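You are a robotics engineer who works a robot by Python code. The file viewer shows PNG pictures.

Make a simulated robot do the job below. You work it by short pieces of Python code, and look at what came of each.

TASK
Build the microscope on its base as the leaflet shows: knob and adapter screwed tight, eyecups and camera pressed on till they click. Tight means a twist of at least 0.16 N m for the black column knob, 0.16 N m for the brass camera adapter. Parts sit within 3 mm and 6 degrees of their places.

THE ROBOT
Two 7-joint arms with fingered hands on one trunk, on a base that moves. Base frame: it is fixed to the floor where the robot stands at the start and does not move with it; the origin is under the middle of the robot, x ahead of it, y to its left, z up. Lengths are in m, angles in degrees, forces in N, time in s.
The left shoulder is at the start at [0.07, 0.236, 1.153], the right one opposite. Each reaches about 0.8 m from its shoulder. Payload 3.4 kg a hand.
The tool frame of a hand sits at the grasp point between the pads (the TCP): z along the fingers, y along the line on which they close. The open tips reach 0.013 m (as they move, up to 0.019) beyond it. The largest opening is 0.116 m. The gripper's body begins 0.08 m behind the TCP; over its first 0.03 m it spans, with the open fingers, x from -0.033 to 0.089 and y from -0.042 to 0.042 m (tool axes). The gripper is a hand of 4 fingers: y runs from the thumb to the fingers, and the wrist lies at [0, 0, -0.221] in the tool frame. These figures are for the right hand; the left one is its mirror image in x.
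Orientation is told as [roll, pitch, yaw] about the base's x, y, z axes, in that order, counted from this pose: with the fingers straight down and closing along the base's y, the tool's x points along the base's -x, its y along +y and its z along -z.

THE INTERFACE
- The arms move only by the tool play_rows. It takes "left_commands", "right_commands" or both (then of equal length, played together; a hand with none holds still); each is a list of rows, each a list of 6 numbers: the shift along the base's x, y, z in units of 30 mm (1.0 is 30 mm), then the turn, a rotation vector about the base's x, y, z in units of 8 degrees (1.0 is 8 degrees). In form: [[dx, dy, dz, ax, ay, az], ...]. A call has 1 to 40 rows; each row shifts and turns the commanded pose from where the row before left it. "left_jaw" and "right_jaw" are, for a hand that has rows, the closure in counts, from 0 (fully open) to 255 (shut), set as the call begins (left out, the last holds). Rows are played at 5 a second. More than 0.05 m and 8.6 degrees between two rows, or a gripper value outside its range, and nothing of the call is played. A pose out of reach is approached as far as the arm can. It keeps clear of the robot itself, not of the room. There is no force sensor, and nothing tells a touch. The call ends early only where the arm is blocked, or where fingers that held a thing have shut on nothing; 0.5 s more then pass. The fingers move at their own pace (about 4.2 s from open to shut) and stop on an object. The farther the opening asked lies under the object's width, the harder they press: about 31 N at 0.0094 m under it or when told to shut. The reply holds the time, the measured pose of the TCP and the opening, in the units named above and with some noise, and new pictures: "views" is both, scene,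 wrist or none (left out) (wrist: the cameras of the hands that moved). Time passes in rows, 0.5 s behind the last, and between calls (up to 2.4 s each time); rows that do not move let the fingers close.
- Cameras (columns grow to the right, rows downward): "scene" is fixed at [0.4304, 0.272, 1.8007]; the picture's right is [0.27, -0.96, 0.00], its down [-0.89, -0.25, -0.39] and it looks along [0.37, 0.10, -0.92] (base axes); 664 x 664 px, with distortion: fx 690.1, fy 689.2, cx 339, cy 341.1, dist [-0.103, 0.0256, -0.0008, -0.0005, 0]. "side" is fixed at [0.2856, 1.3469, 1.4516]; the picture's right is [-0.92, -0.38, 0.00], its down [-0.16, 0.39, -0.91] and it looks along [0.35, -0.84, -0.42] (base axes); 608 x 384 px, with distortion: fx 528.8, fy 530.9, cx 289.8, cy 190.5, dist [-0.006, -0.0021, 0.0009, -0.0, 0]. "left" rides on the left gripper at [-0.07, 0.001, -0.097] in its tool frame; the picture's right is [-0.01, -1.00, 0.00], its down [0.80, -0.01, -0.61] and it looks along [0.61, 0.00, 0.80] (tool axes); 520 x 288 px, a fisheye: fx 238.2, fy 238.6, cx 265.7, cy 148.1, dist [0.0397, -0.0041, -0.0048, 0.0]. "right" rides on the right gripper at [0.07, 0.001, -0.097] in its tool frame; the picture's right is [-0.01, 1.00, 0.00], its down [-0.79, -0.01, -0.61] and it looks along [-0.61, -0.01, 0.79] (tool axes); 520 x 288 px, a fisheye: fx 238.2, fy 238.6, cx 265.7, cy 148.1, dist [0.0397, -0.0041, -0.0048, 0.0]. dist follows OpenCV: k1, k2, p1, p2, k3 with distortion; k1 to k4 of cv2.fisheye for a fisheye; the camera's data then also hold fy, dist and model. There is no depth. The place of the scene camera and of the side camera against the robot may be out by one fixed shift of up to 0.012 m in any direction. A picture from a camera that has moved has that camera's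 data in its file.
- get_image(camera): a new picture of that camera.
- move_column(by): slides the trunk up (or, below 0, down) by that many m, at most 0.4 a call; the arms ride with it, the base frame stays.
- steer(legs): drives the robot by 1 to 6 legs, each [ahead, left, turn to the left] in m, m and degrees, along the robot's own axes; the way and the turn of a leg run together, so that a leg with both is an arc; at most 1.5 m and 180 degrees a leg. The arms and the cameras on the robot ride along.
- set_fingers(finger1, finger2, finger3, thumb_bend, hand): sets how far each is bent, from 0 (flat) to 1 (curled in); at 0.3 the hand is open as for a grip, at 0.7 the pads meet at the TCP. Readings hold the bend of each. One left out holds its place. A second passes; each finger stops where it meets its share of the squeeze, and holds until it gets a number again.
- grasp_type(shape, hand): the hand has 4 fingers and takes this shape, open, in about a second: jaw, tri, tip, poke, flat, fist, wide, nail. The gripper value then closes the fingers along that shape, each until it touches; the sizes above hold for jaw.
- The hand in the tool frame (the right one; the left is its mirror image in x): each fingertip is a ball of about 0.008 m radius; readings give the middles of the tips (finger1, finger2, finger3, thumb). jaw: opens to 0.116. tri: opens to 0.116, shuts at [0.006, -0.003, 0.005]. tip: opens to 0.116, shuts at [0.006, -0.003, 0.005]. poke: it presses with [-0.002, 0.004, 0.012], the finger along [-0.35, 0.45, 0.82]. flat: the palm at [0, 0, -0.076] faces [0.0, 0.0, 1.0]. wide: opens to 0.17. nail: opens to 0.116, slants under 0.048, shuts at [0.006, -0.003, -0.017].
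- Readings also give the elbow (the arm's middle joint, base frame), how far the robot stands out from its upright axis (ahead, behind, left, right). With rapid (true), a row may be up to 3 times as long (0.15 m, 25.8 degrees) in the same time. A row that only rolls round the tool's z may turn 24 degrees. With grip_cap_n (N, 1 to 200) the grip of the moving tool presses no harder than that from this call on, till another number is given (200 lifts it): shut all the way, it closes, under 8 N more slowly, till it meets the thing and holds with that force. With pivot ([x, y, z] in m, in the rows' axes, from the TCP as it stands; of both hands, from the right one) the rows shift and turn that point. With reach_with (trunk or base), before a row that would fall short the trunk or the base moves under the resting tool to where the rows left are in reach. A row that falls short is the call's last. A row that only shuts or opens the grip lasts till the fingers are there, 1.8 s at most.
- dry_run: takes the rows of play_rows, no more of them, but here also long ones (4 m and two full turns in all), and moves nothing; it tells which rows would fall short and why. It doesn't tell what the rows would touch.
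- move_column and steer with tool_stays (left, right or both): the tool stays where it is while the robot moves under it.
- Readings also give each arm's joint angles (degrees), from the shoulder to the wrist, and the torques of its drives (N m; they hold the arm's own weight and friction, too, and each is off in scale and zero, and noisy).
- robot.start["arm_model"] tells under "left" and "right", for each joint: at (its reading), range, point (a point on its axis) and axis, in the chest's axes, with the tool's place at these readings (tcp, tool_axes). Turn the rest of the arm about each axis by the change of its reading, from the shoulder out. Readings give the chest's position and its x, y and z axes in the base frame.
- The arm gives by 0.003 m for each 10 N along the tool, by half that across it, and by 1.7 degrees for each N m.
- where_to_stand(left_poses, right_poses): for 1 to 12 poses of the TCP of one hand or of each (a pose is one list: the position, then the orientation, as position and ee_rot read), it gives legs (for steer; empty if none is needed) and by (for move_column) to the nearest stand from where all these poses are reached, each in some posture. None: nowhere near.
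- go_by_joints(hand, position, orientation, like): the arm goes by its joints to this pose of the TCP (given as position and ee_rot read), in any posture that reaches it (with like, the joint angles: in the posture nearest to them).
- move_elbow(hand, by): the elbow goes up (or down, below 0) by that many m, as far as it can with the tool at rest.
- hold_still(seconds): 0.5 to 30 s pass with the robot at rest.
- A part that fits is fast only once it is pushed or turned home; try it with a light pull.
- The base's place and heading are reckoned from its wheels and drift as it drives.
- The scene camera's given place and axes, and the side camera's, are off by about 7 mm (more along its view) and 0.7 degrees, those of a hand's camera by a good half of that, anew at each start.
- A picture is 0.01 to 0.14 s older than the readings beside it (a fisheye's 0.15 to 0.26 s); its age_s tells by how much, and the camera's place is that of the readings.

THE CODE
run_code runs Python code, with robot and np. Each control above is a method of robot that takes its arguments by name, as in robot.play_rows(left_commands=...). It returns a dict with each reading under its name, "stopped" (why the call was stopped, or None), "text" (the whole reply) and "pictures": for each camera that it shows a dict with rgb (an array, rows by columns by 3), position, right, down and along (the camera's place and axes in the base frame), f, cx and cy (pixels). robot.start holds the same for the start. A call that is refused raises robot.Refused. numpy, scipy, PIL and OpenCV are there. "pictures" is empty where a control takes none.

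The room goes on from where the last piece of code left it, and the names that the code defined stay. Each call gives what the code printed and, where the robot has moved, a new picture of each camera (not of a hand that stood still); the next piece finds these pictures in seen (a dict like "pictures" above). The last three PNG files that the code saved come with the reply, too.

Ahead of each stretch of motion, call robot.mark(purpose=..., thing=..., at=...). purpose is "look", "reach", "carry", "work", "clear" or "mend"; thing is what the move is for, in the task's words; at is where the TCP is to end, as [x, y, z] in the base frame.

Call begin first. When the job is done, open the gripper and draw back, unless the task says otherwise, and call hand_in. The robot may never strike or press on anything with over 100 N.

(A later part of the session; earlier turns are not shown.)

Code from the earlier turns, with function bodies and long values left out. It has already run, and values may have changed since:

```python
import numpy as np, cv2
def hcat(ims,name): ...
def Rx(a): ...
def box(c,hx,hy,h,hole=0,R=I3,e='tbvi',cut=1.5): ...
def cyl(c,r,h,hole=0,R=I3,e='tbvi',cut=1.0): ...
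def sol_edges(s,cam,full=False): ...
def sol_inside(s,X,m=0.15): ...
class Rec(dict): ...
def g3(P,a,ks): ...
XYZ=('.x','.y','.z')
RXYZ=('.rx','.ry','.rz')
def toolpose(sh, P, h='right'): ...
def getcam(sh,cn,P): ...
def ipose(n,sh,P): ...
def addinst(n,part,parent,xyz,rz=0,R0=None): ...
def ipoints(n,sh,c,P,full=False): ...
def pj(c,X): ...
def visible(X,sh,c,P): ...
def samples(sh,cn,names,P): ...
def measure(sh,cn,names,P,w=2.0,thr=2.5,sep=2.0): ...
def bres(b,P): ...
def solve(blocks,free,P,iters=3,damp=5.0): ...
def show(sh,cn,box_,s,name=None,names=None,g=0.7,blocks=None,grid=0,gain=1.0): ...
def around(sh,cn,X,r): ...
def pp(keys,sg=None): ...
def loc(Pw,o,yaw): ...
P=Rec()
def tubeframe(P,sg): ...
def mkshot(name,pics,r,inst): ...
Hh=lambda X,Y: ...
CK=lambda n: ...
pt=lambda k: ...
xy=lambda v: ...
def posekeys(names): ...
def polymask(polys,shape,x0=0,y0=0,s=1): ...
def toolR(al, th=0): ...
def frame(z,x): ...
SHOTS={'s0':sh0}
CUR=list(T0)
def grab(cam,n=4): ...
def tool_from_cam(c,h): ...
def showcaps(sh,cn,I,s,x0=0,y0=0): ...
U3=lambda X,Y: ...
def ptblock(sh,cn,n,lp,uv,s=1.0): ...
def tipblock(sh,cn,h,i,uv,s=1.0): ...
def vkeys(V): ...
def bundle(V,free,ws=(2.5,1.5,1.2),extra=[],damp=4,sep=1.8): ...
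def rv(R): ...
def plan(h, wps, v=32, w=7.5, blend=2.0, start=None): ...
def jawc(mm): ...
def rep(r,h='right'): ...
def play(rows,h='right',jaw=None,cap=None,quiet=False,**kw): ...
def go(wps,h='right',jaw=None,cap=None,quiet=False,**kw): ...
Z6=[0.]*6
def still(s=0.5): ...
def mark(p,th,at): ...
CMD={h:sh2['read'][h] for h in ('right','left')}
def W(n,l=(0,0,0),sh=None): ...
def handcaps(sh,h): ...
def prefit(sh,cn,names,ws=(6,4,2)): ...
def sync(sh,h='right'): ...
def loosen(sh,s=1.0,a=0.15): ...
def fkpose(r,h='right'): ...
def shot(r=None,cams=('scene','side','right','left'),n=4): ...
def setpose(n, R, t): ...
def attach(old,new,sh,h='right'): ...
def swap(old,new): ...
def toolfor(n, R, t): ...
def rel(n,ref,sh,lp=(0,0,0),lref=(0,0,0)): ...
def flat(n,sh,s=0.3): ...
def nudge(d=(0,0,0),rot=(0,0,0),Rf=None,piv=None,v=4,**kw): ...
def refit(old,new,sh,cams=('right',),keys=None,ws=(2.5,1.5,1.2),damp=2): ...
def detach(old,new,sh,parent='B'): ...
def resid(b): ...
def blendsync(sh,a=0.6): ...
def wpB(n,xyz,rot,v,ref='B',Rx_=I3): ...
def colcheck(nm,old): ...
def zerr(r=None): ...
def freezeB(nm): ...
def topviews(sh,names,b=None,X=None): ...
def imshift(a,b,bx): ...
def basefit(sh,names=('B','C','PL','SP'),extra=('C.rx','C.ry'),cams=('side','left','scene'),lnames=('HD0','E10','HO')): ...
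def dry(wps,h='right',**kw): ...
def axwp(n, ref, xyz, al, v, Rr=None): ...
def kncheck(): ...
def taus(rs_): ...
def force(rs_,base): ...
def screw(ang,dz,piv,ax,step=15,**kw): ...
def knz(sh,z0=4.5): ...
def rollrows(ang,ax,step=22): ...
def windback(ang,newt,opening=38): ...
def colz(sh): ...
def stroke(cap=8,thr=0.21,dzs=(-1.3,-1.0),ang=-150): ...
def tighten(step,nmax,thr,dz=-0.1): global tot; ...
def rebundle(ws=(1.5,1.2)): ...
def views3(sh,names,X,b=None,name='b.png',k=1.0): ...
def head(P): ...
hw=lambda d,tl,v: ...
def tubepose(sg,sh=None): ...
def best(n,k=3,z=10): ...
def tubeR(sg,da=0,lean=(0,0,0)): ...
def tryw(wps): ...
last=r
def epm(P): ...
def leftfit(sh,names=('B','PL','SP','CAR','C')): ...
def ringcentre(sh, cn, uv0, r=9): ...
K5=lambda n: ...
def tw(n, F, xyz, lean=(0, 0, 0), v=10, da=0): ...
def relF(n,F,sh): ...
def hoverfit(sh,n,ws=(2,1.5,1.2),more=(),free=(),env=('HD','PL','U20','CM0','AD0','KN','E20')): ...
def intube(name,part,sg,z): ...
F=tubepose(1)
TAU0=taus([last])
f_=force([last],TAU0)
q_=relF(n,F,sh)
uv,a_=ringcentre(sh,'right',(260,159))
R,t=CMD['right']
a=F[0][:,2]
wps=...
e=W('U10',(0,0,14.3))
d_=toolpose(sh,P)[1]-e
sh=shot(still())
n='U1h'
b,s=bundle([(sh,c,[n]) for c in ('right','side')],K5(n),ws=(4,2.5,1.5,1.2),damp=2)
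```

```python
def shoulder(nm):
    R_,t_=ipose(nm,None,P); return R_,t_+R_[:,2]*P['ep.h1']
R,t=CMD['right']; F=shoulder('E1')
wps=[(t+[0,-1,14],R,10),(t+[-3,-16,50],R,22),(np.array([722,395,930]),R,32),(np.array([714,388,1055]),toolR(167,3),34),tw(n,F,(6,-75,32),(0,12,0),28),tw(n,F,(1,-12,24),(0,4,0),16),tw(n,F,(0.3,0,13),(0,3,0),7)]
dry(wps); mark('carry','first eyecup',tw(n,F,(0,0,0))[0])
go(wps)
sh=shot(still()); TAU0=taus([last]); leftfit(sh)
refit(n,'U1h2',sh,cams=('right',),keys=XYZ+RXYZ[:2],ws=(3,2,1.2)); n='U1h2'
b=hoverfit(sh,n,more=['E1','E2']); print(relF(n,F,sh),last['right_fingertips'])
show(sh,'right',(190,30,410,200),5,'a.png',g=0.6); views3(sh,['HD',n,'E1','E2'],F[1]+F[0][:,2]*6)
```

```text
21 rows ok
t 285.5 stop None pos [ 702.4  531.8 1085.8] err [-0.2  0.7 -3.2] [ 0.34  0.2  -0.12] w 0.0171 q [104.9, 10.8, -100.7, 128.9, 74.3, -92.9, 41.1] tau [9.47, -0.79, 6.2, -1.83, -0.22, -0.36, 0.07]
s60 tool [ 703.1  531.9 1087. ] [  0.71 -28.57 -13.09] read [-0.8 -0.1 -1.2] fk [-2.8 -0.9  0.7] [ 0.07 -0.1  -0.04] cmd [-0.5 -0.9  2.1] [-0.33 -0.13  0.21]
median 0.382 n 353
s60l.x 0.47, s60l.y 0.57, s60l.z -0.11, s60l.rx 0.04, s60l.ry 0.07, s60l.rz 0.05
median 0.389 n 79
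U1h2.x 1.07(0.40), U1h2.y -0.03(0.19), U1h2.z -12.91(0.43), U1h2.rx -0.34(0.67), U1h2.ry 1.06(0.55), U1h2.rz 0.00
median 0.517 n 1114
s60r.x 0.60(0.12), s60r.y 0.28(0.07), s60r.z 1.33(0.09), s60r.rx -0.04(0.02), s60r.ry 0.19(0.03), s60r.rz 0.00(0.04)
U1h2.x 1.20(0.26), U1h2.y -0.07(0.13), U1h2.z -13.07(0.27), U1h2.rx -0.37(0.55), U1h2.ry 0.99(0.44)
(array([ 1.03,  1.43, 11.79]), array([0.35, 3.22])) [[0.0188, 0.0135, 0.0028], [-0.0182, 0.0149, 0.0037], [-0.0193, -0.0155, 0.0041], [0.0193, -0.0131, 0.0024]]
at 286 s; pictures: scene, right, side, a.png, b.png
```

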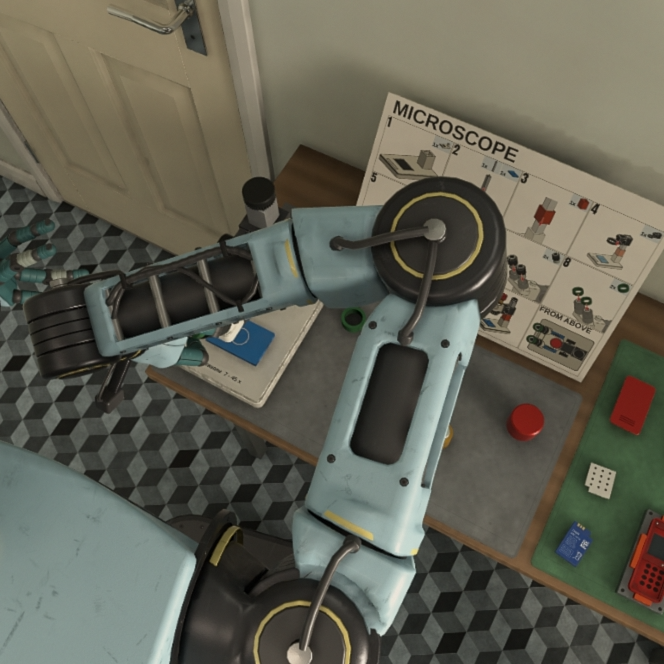

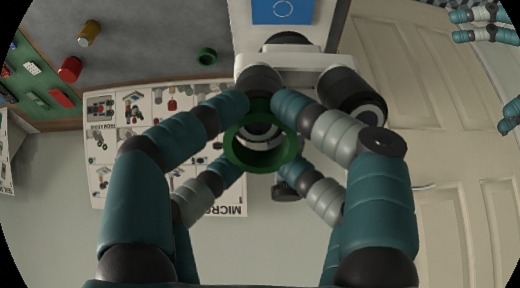

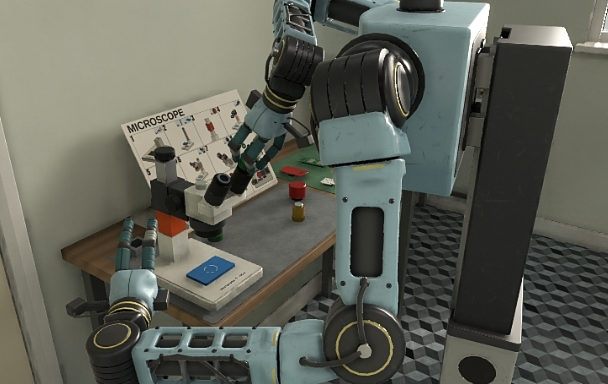

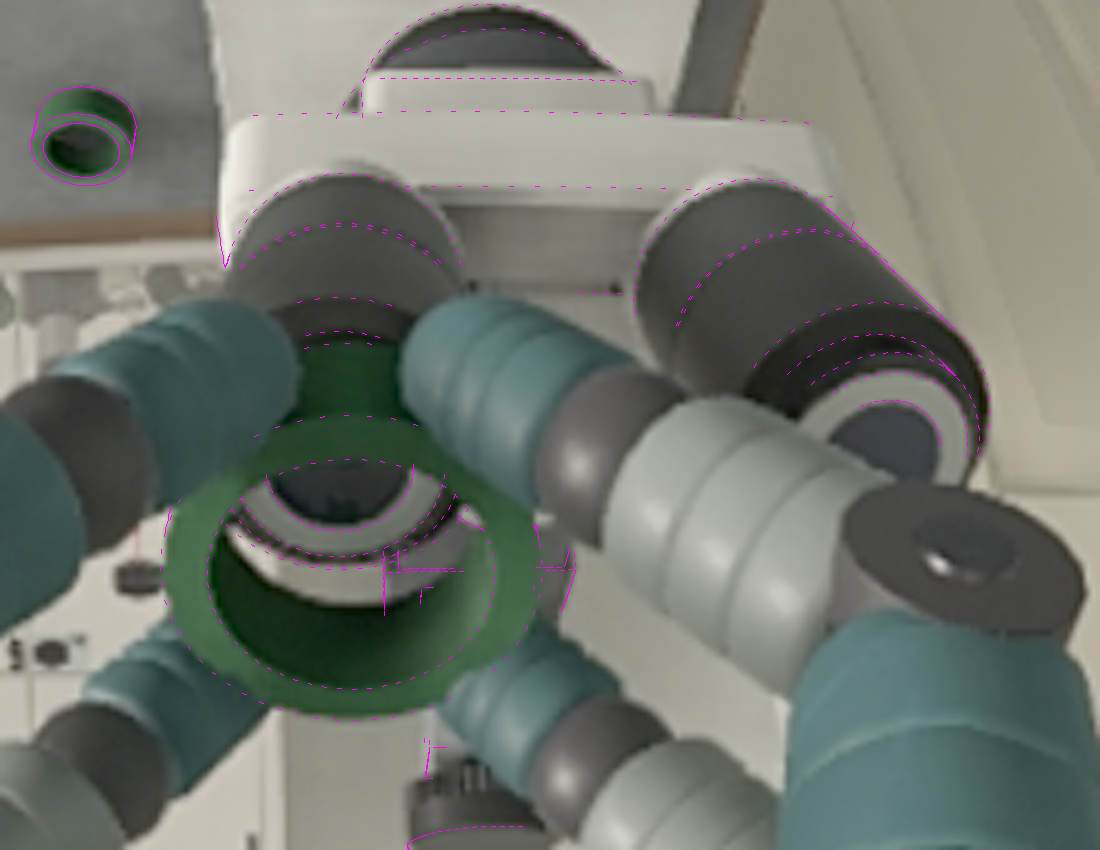

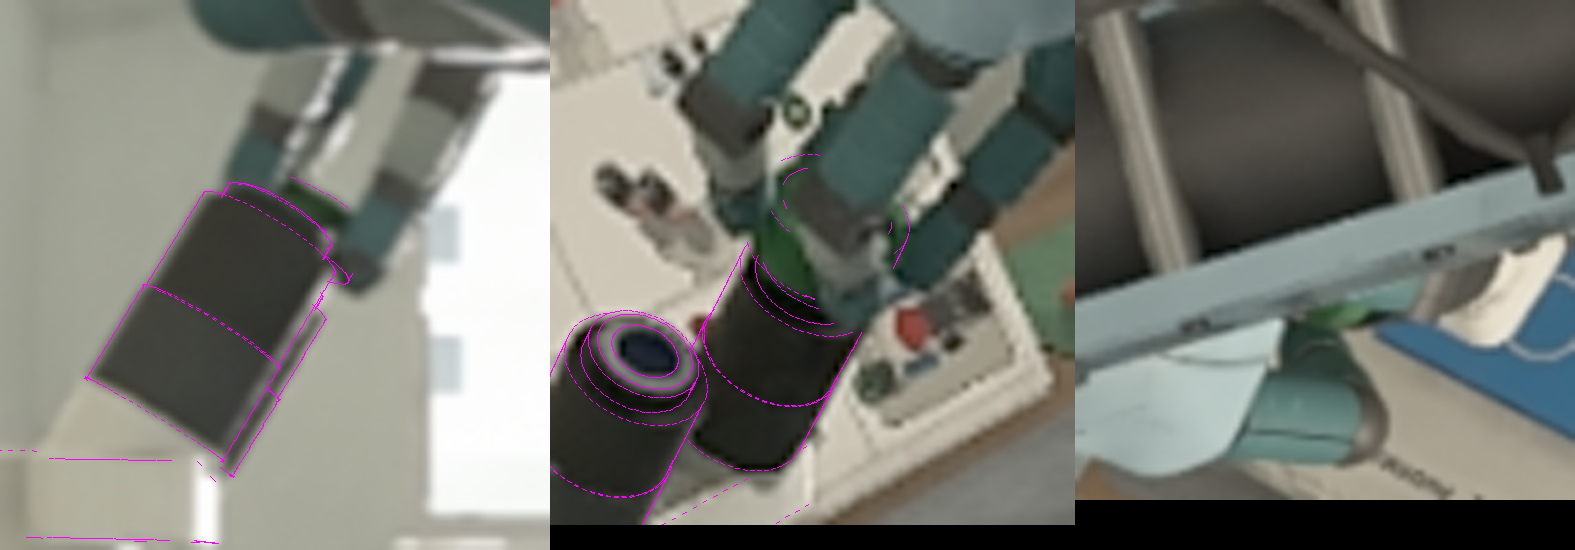

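```python
blendsync(sh,0.85)
wps=[tw(n,F,(0.4,0,8.5),(0,3,0),2.5),tw(n,F,(0.4,0,5.2),(0,3,0),1.5),tw(n,F,(-0.1,0,3.6),(0,1.5,0),1.2),tw(n,F,(0,0,2),(0,0,0),1.2)]
go(wps,blend=1.0)
def cupcheck(old,new,more=('E1','E2')):
    global sh
    sh=shot(still()); leftfit(sh); f_=force([last],TAU0); print('F',(F[0].T@f_[:3]).round(1),last['right_fingertips'])
    refit(old,new,sh,cams=('right',),keys=XYZ+RXYZ[:2],ws=(3,2,1.2))
    b=hoverfit(sh,new,more=list(more)); print('REL',relF(new,F,sh),'true-cmd',(F[0].T@(toolpose(sh,P)[1]-CMD['right'][1])).round(2))
    hcat([show(sh,'right',(200,60,320,190),6,g=0.55),show(sh,'right',(200,60,320,190),6,g=0.55,names=[])],'a.png'); views3(sh,['HD',new]+list(more),F[1]+F[0][:,2]*6)
    return new
n=cupcheck(n,'U1h3')
```

```text
t 288.3 stop None pos [ 705.5  529.1 1076.4] err [-1.3 -0.9 -2.5] [ 0.03  0.12 -0.01] w 0.0167 q [104.8, 9.0, -103.4, 129.4, 71.0, -93.9, 43.5] tau [9.26, -0.4, 5.97, -1.31, -0.15, -0.42, 0.04]
s61 tool [ 705.5  528.7 1077.2] [ -0.02 -31.52 -12.7 ] read [-0.1  0.4 -0.7] fk [-2.8 -0.6  1.1] [ 0.05 -0.22  0.07] cmd [1.3 1.4 1.8] [ 0.07 -0.12  0.07]
median 0.382 n 351
s61l.x 0.56, s61l.y 0.50, s61l.z -0.17, s61l.rx 0.04, s61l.ry 0.08, s61l.rz 0.04
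F [0.9 0.2 1.1] [[0.0188, 0.0135, 0.0028], [-0.0182, 0.0149, 0.0037], [-0.0193, -0.0155, 0.0041], [0.0193, -0.0131, 0.0024]]
median 0.461 n 80
U1h3.x 1.44(0.38), U1h3.y -0.04(0.18), U1h3.z -13.28(0.41), U1h3.rx -0.09(0.67), U1h3.ry 0.20(0.55), U1h3.rz 0.00
median 0.544 n 1071
s61r.x 0.91(0.13), s61r.y 0.39(0.06), s61r.z 1.19(0.09), s61r.rx 0.00(0.02), s61r.ry -0.04(0.03), s61r.rz -0.12(0.04)
U1h3.x 1.39(0.31), U1h3.y 0.02(0.16), U1h3.z -13.20(0.34), U1h3.rx 0.25(0.56), U1h3.ry 0.30(0.45)
REL (array([-0.3 , -0.96,  1.46]), array([ 0.58, -0.47])) true-cmd [-0.44 -1.05 -0.41]
at 289 s; pictures: scene, right, side, a.png, b.png
```

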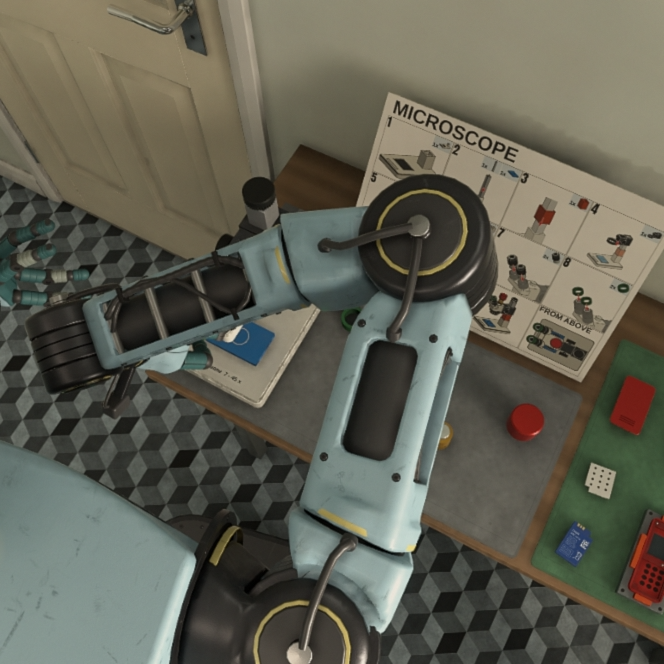

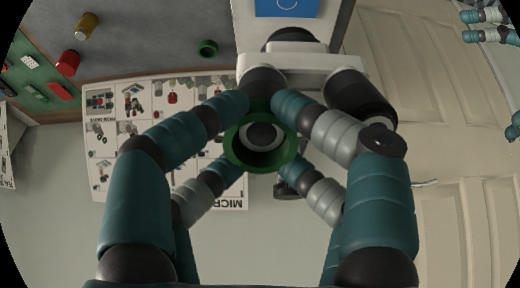

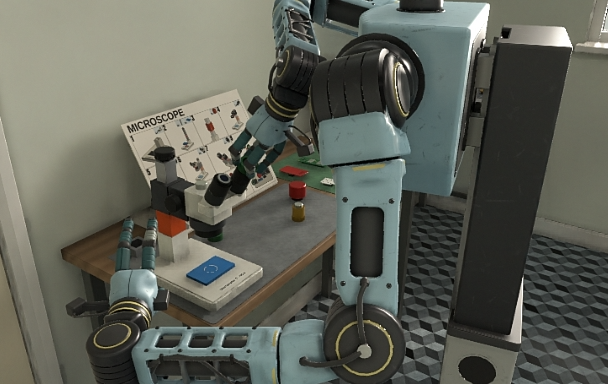

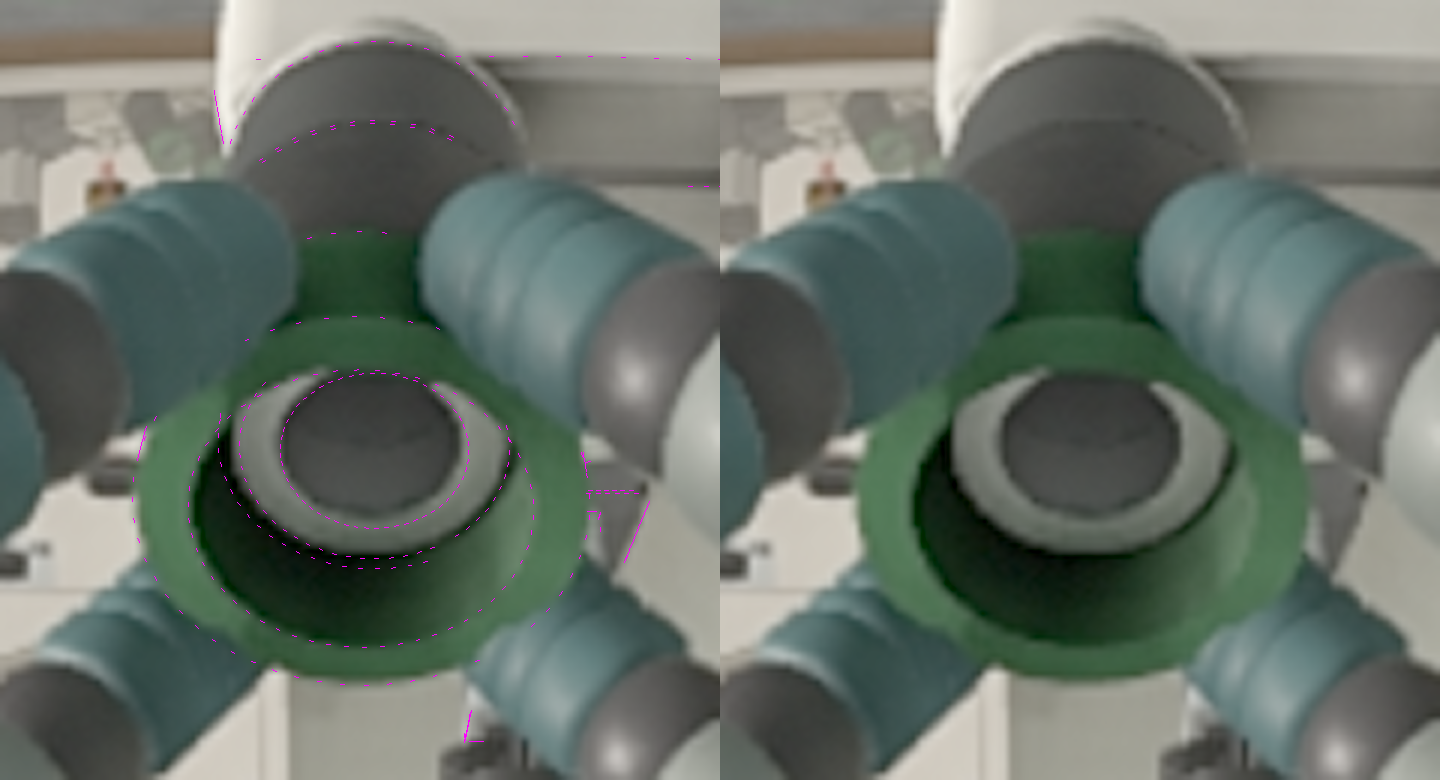

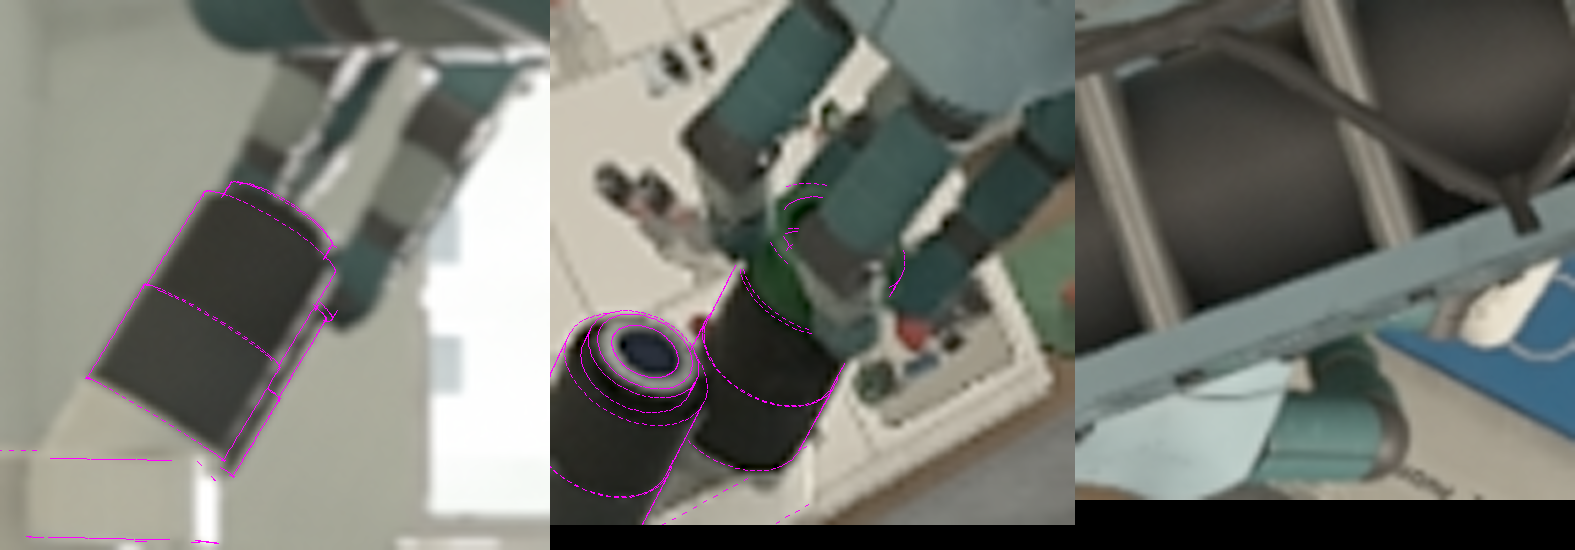

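```python
from scipy.ndimage import gaussian_filter1d as gf1
def prof(p=None,c0=258,c1=265):
    p=p or grab('right',6); return p['rgbf'][:,c0:c1].mean(1)
def edges(pr,r0=60,r1=185,thr=2.0):
    g=np.linalg.norm(gf1(pr,0.7,axis=0,order=1),axis=1); o=[]
    for i in range(r0,r1):
        if g[i]>thr and g[i]>=g[i-1] and g[i]>g[i+1]: o.append(round(float(i+0.5*(g[i-1]-g[i+1])/(g[i-1]-2*g[i]+g[i+1])),2))
    return o
print(edges(prof(sh['pics']['right'])))
TAU0=taus([SHOTS['s60']['r'],SHOTS['s61']['r']])
def push(d,lat=(0,0),v=1.0,**kw):
    R,t=CMD['right']; go([(t+F[0]@np.array([lat[0],lat[1],-d]),R,v)],blend=1.0,quiet=True,**kw)
    print('push',d,'F',(F[0].T@force([last],TAU0)[:3]).round(1),'pos',(F[0].T@(np.array(last['right_position'])*1000-F[1])).round(1),'cmd',(F[0].T@(CMD['right'][1]-F[1])).round(1),'w',last['right_width'],last['stopped']); print('   ',edges(prof()))
mark('work','first eyecup',tw(n,F,(0,0,0))[0])
push(4,(0,0.6),cap=22,jaw=255)
push(3)
n=cupcheck(n,'U1h4')
```

```text
[62.2, 66.14, 79.66, 96.34, 98.05, 112.2, 114.89, 121.17, 123.85, 134.53, 143.35, 146.0, 148.39, 151.18, 167.32, 173.6]
push 4 F [0.3 0.6 3.1] pos [-2.1 -1.1 11.7] cmd [-1.4  0.3 11. ] w 0.0168 None
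    [62.92, 66.89, 69.95, 80.84, 99.65, 113.27, 121.81, 123.89, 128.58, 134.08, 137.76, 143.97, 148.65, 151.3, 154.03, 167.73, 173.95]
push 3 F [ 1.2 -0.2  9.4] pos [-3.2 -0.   9.8] cmd [-1.4  0.3  8. ] w 0.0172 None
    [63.22, 67.18, 81.17, 97.25, 98.95, 113.66, 121.9, 124.02, 126.78, 133.28, 138.13, 144.66, 148.84, 154.76, 157.98, 168.01, 174.27]
s62 tool [ 707.1  529.7 1074.2] [  0.3  -32.1  -12.89] read [ 0.8  0.4 -0.7] fk [-2.5 -1.2  1. ] [ 0.05 -0.11  0.06] cmd [ 3.3  0.1 -1.3] [-0.06  0.5   0.09]
median 0.35 n 350
s62l.x 0.08, s62l.y 0.60, s62l.z 0.27, s62l.rx 0.03, s62l.ry 0.07, s62l.rz -0.01
F [ 1.2 -0.2  9.4] [[0.0199, 0.0125, 0.0035], [-0.0182, 0.0149, 0.0037], [-0.0193, -0.0159, 0.0028], [0.0186, -0.0113, 0.0032]]
median 0.448 n 66
U1h4.x 1.38(0.43), U1h4.y 0.18(0.21), U1h4.z -12.39(0.47), U1h4.rx -0.05(0.91), U1h4.ry 1.00(0.63), U1h4.rz 0.00
median 0.587 n 1037
s62r.x 0.84(0.14), s62r.y -0.28(0.07), s62r.z 0.84(0.11), s62r.rx 0.01(0.02), s62r.ry 0.14(0.03), s62r.rz -0.10(0.04)
U1h4.x 1.07(0.33), U1h4.y 0.32(0.17), U1h4.z -12.04(0.36), U1h4.rx 0.25(0.67), U1h4.ry 1.00(0.48)
REL (array([-1.04, -0.01, -0.98]), array([ 0.62, -0.19])) true-cmd [-0.88 -0.95  2.99]
at 293 s; pictures: scene, right, side, a.png, b.png
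```

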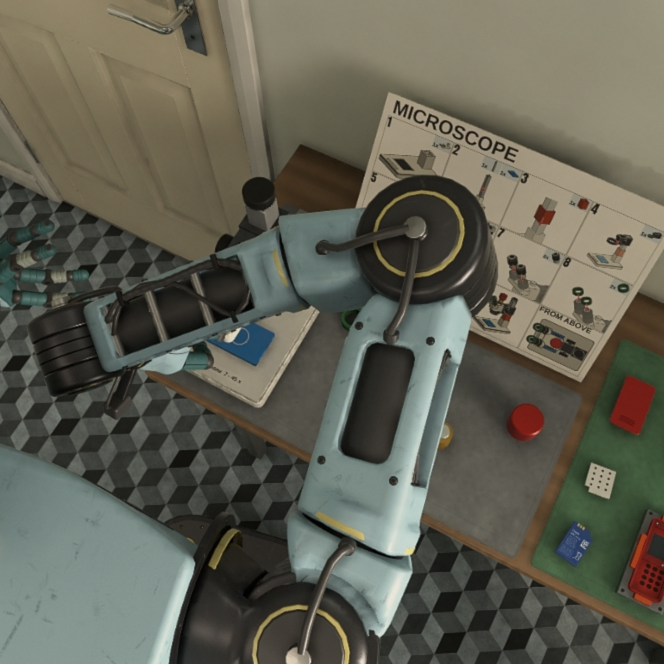

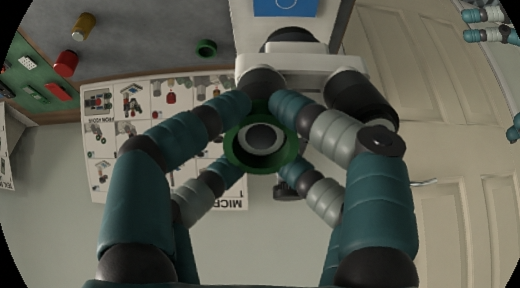

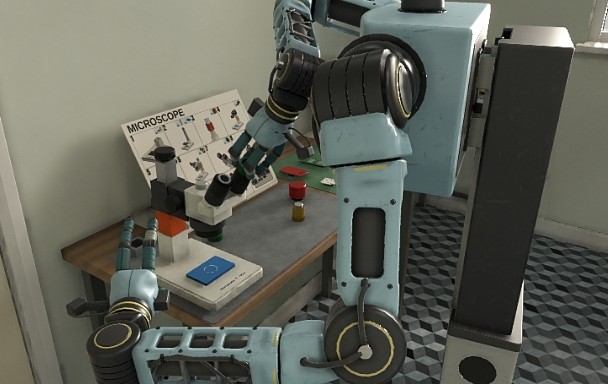

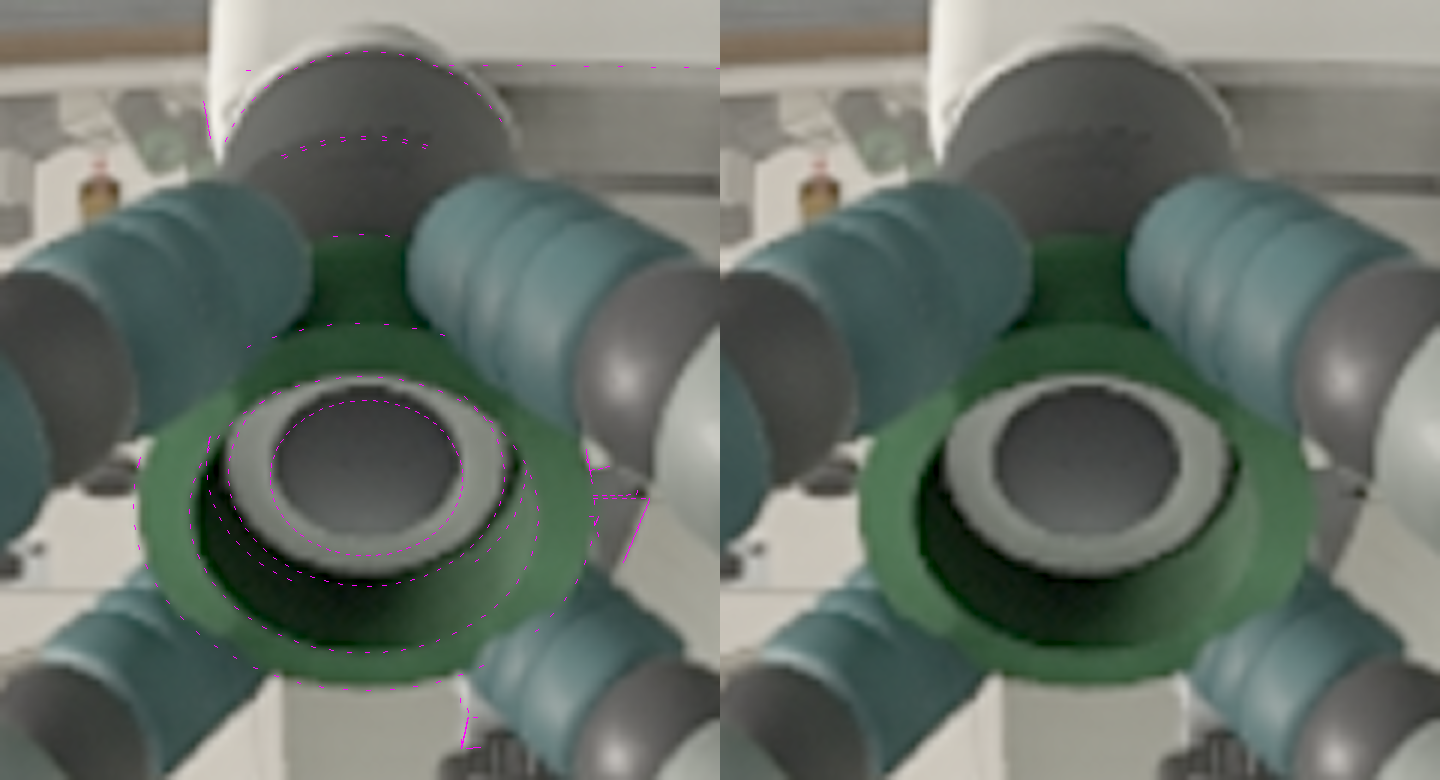

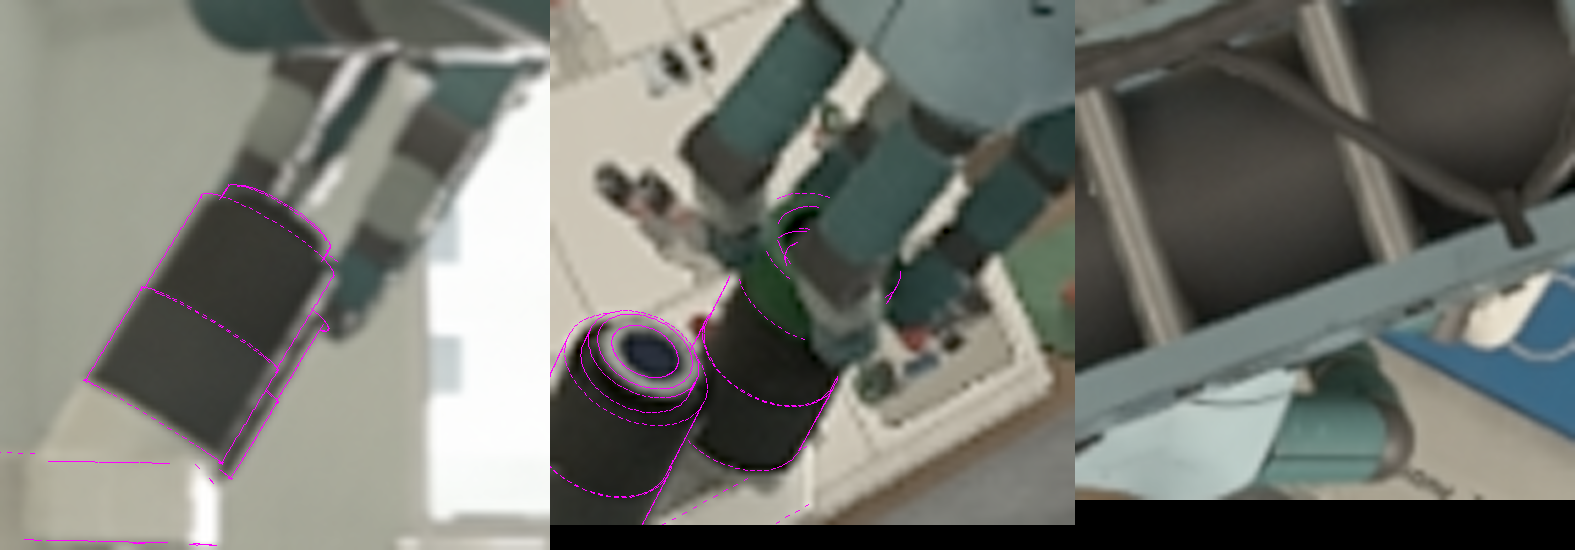

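```python
c=getcam(sh,'right',P); Rc,tc=ipose(n,sh,P)
for z in (0,1,2):
    print(z,pj(c,np.array([Rc@np.array(p_)+tc for p_ in [(-14.36,0,15),(14.36,0,15),(19,0,15),(-8.37,0,6.3-z),(8.37,0,6.3-z),(12,0,6.3-z)]]))[:,1].round(2))
push(3,(1.3,0.4))
print(last['right_fingertips'])
```

```text
0 [123.38 168.17 174.24 123.9  149.31 154.32]
1 [123.38 168.17 174.24 122.84 148.17 153.17]
2 [123.38 168.17 174.24 121.79 147.04 152.03]
push 3 F [-0.1 -3.  12.9] pos [-3.5 -0.6 10.5] cmd [-0.1  0.7  5. ] w 0.0171 None
    [63.15, 67.05, 81.15, 97.46, 99.06, 100.65, 114.04, 122.0, 124.57, 131.67, 139.32, 144.65, 149.49, 154.97, 168.63, 174.84]
[[0.0199, 0.0125, 0.0035], [-0.0194, 0.0152, 0.0027], [-0.0193, -0.0159, 0.0028], [0.0186, -0.0113, 0.0032]]
at 294 s; pictures: scene, side
```

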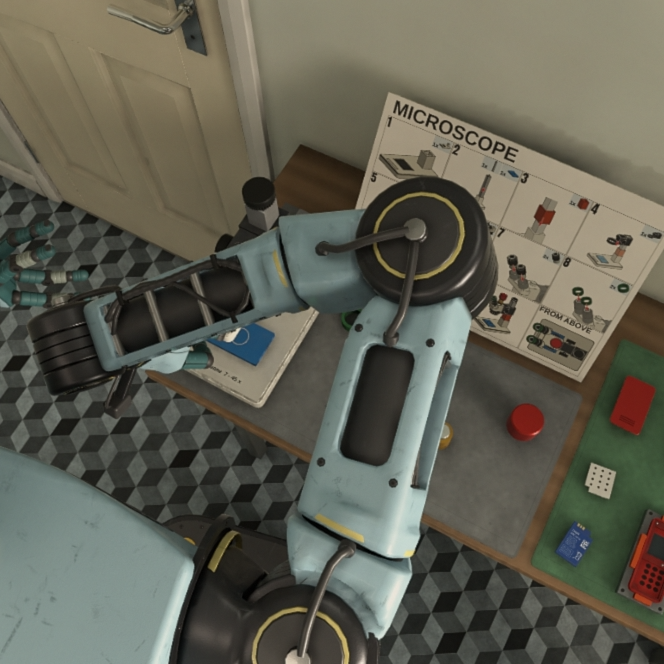

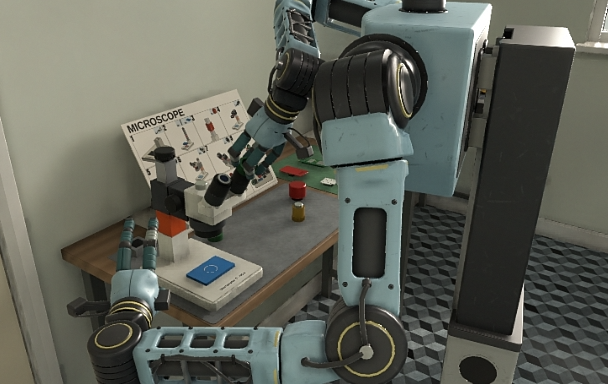

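```python
push(2.5)
push(-7.5,(-0.8,-0.3),v=2.5)
pz=(F[0].T@(np.array(last['right_position'])*1000-F[1]))[2]
e_=edges(prof()); print(pz)
n=cupcheck(n,'U1h5')
```

```text
push 2.5 F [-1.5 -1.8 16.7] pos [-1.  -0.8  9.6] cmd [-0.1  0.7  2.5] w 0.0175 None
    [63.16, 67.1, 81.06, 97.24, 99.29, 114.41, 122.39, 124.94, 133.93, 139.15, 143.73, 149.8, 155.05, 168.89, 175.01]
push -7.5 F [ 0.1 -1.   4. ] pos [-2.6 -1.6  9.6] cmd [-0.9  0.4 10. ] w 0.0172 None
    [63.16, 67.05, 81.1, 97.23, 98.82, 101.72, 113.43, 121.91, 124.01, 128.86, 137.67, 142.48, 144.54, 148.73, 151.41, 154.3, 167.83, 174.04]
9.637658698739715
s63 tool [ 708.8  529.2 1074.7] [  0.21 -31.97 -12.87] read [-0.7 -0.9 -1. ] fk [-2.5 -1.3  2.1] [ 0.08 -0.13  0.1 ] cmd [1.  0.8 0.2] [-0.02  0.36  0.12]
median 0.33 n 350
s63l.x 0.32, s63l.y 0.53, s63l.z 0.06, s63l.rx 0.03, s63l.ry 0.04, s63l.rz 0.03
F [ 0.4 -0.4  3. ] [[0.0199, 0.0125, 0.0035], [-0.0194, 0.0152, 0.0027], [-0.0193, -0.0159, 0.0028], [0.0186, -0.0113, 0.0032]]
median 0.395 n 71
U1h5.x 1.34(0.41), U1h5.y 0.19(0.20), U1h5.z -12.56(0.45), U1h5.rx 0.17(0.73), U1h5.ry 0.81(0.51), U1h5.rz 0.00
median 0.603 n 1099
s63r.x -0.70(0.11), s63r.y 0.16(0.05), s63r.z 1.86(0.08), s63r.rx 0.00(0.02), s63r.ry 0.13(0.03), s63r.rz -0.01(0.03)
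U1h5.x 1.33(0.29), U1h5.y 0.22(0.15), U1h5.z -12.54(0.32), U1h5.rx 0.24(0.54), U1h5.ry 0.90(0.41)
REL (array([ 0.09, -0.04, -0.28]), array([ 0.6 , -0.17])) true-cmd [-0.51 -1.03  2.19]
at 298 s; pictures: scene, side, a.png, b.png
```

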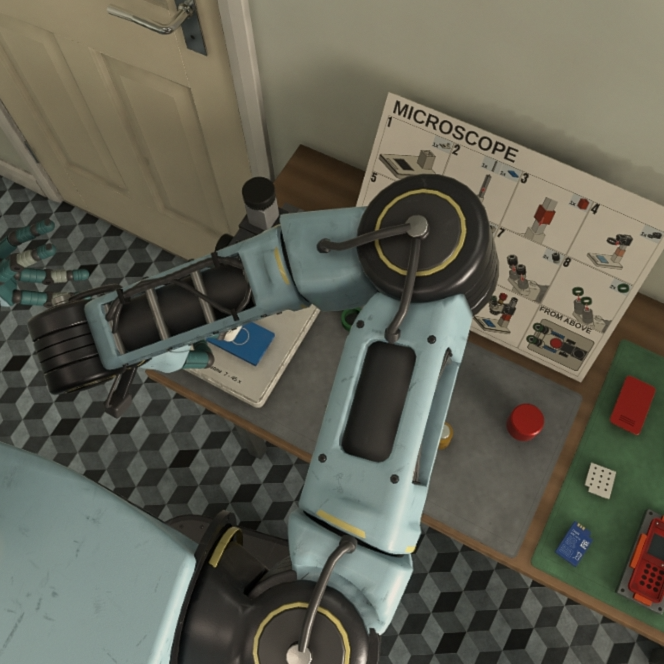

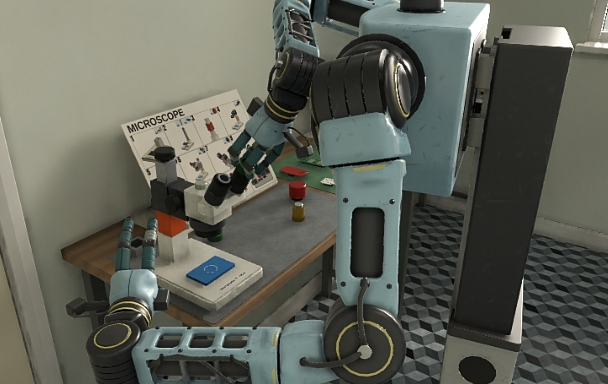

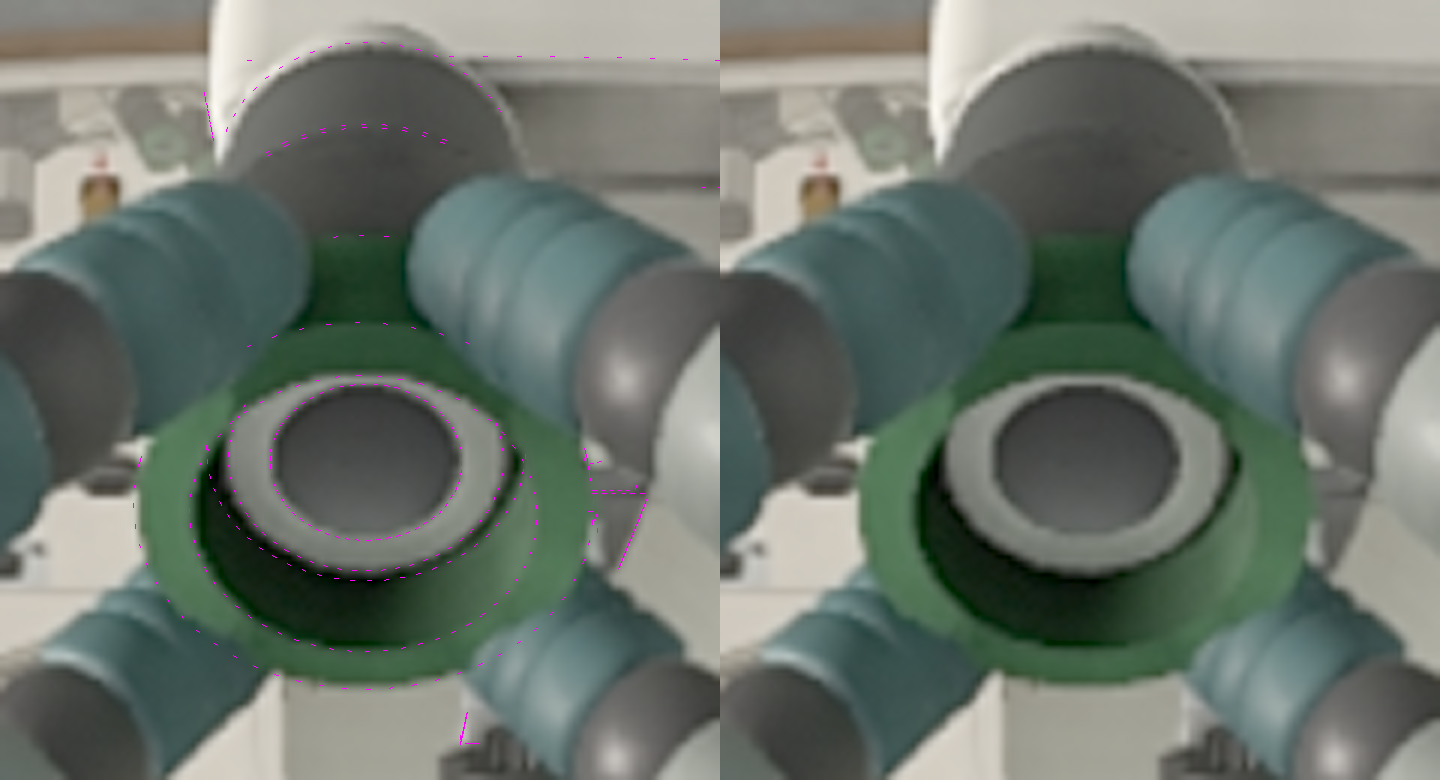

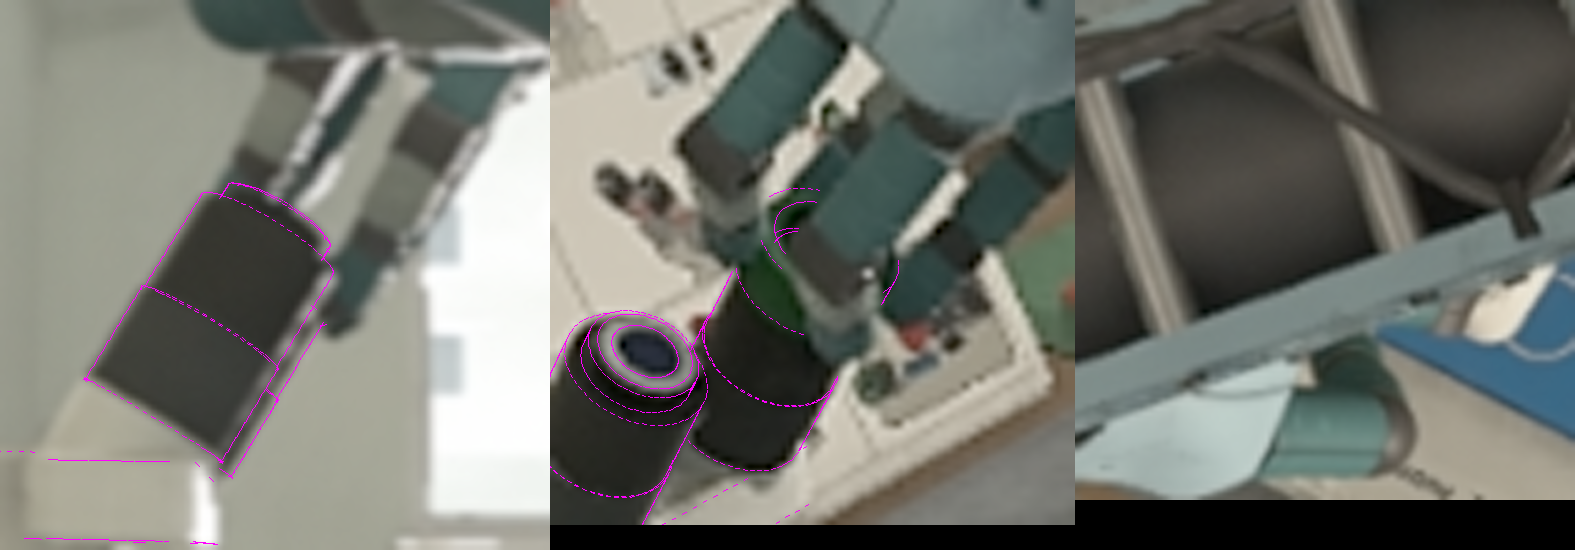

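```python
s_before=sh
push(-3.4,(0,0.2),v=1.5)
n=cupcheck(n,'U1h6')
X=F[1]-F[0][:,2]*12
hcat([show(s_,'side',around(s_,'side',X,22),14,names=[],g=0.5) for s_ in (s_before,sh)],'b.png')
```

```text
push -3.4 F [-0.4  0.  -0.2] pos [-2.1 -0.5 12.6] cmd [-0.9  0.6 13.4] w 0.0168 None
    [62.21, 66.29, 79.27, 99.42, 113.1, 121.36, 123.84, 128.77, 137.69, 148.7, 151.15, 154.14, 167.77, 174.01]
s64 tool [ 707.4  529.3 1077. ] [  0.1  -31.96 -12.77] read [-0.1  0.4 -0.6] fk [-1.7 -1.6  1.8] [ 0.11 -0.17  0.03] cmd [0.8 1.4 0.8] [0.08 0.33 0.08]
median 0.358 n 349
s64l.x 0.38, s64l.y 0.55, s64l.z -0.10, s64l.rx 0.03, s64l.ry 0.05, s64l.rz 0.04
F [ 0.  -0.4 -0.5] [[0.0199, 0.0125, 0.0035], [-0.0194, 0.0152, 0.0027], [-0.0193, -0.0159, 0.0028], [0.0175, -0.012, 0.0033]]
median 0.397 n 74
U1h6.x 1.50(0.38), U1h6.y 0.07(0.19), U1h6.z -12.84(0.41), U1h6.rx -0.29(0.68), U1h6.ry 0.49(0.50), U1h6.rz 0.00
median 0.544 n 1090
s64r.x 0.36(0.12), s64r.y 0.27(0.04), s64r.z 0.16(0.07), s64r.rx 0.01(0.02), s64r.ry -0.04(0.03), s64r.rz -0.19(0.03)
U1h6.x 1.43(0.32), U1h6.y 0.13(0.16), U1h6.z -12.76(0.35), U1h6.rx -0.11(0.55), U1h6.ry 0.60(0.44)
REL (array([ 0.29, -0.05,  0.22]), array([ 0.21, -0.69])) true-cmd [-0.47 -1.15 -0.51]
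at 300 s; pictures: scene, side, a.png, b.png
```

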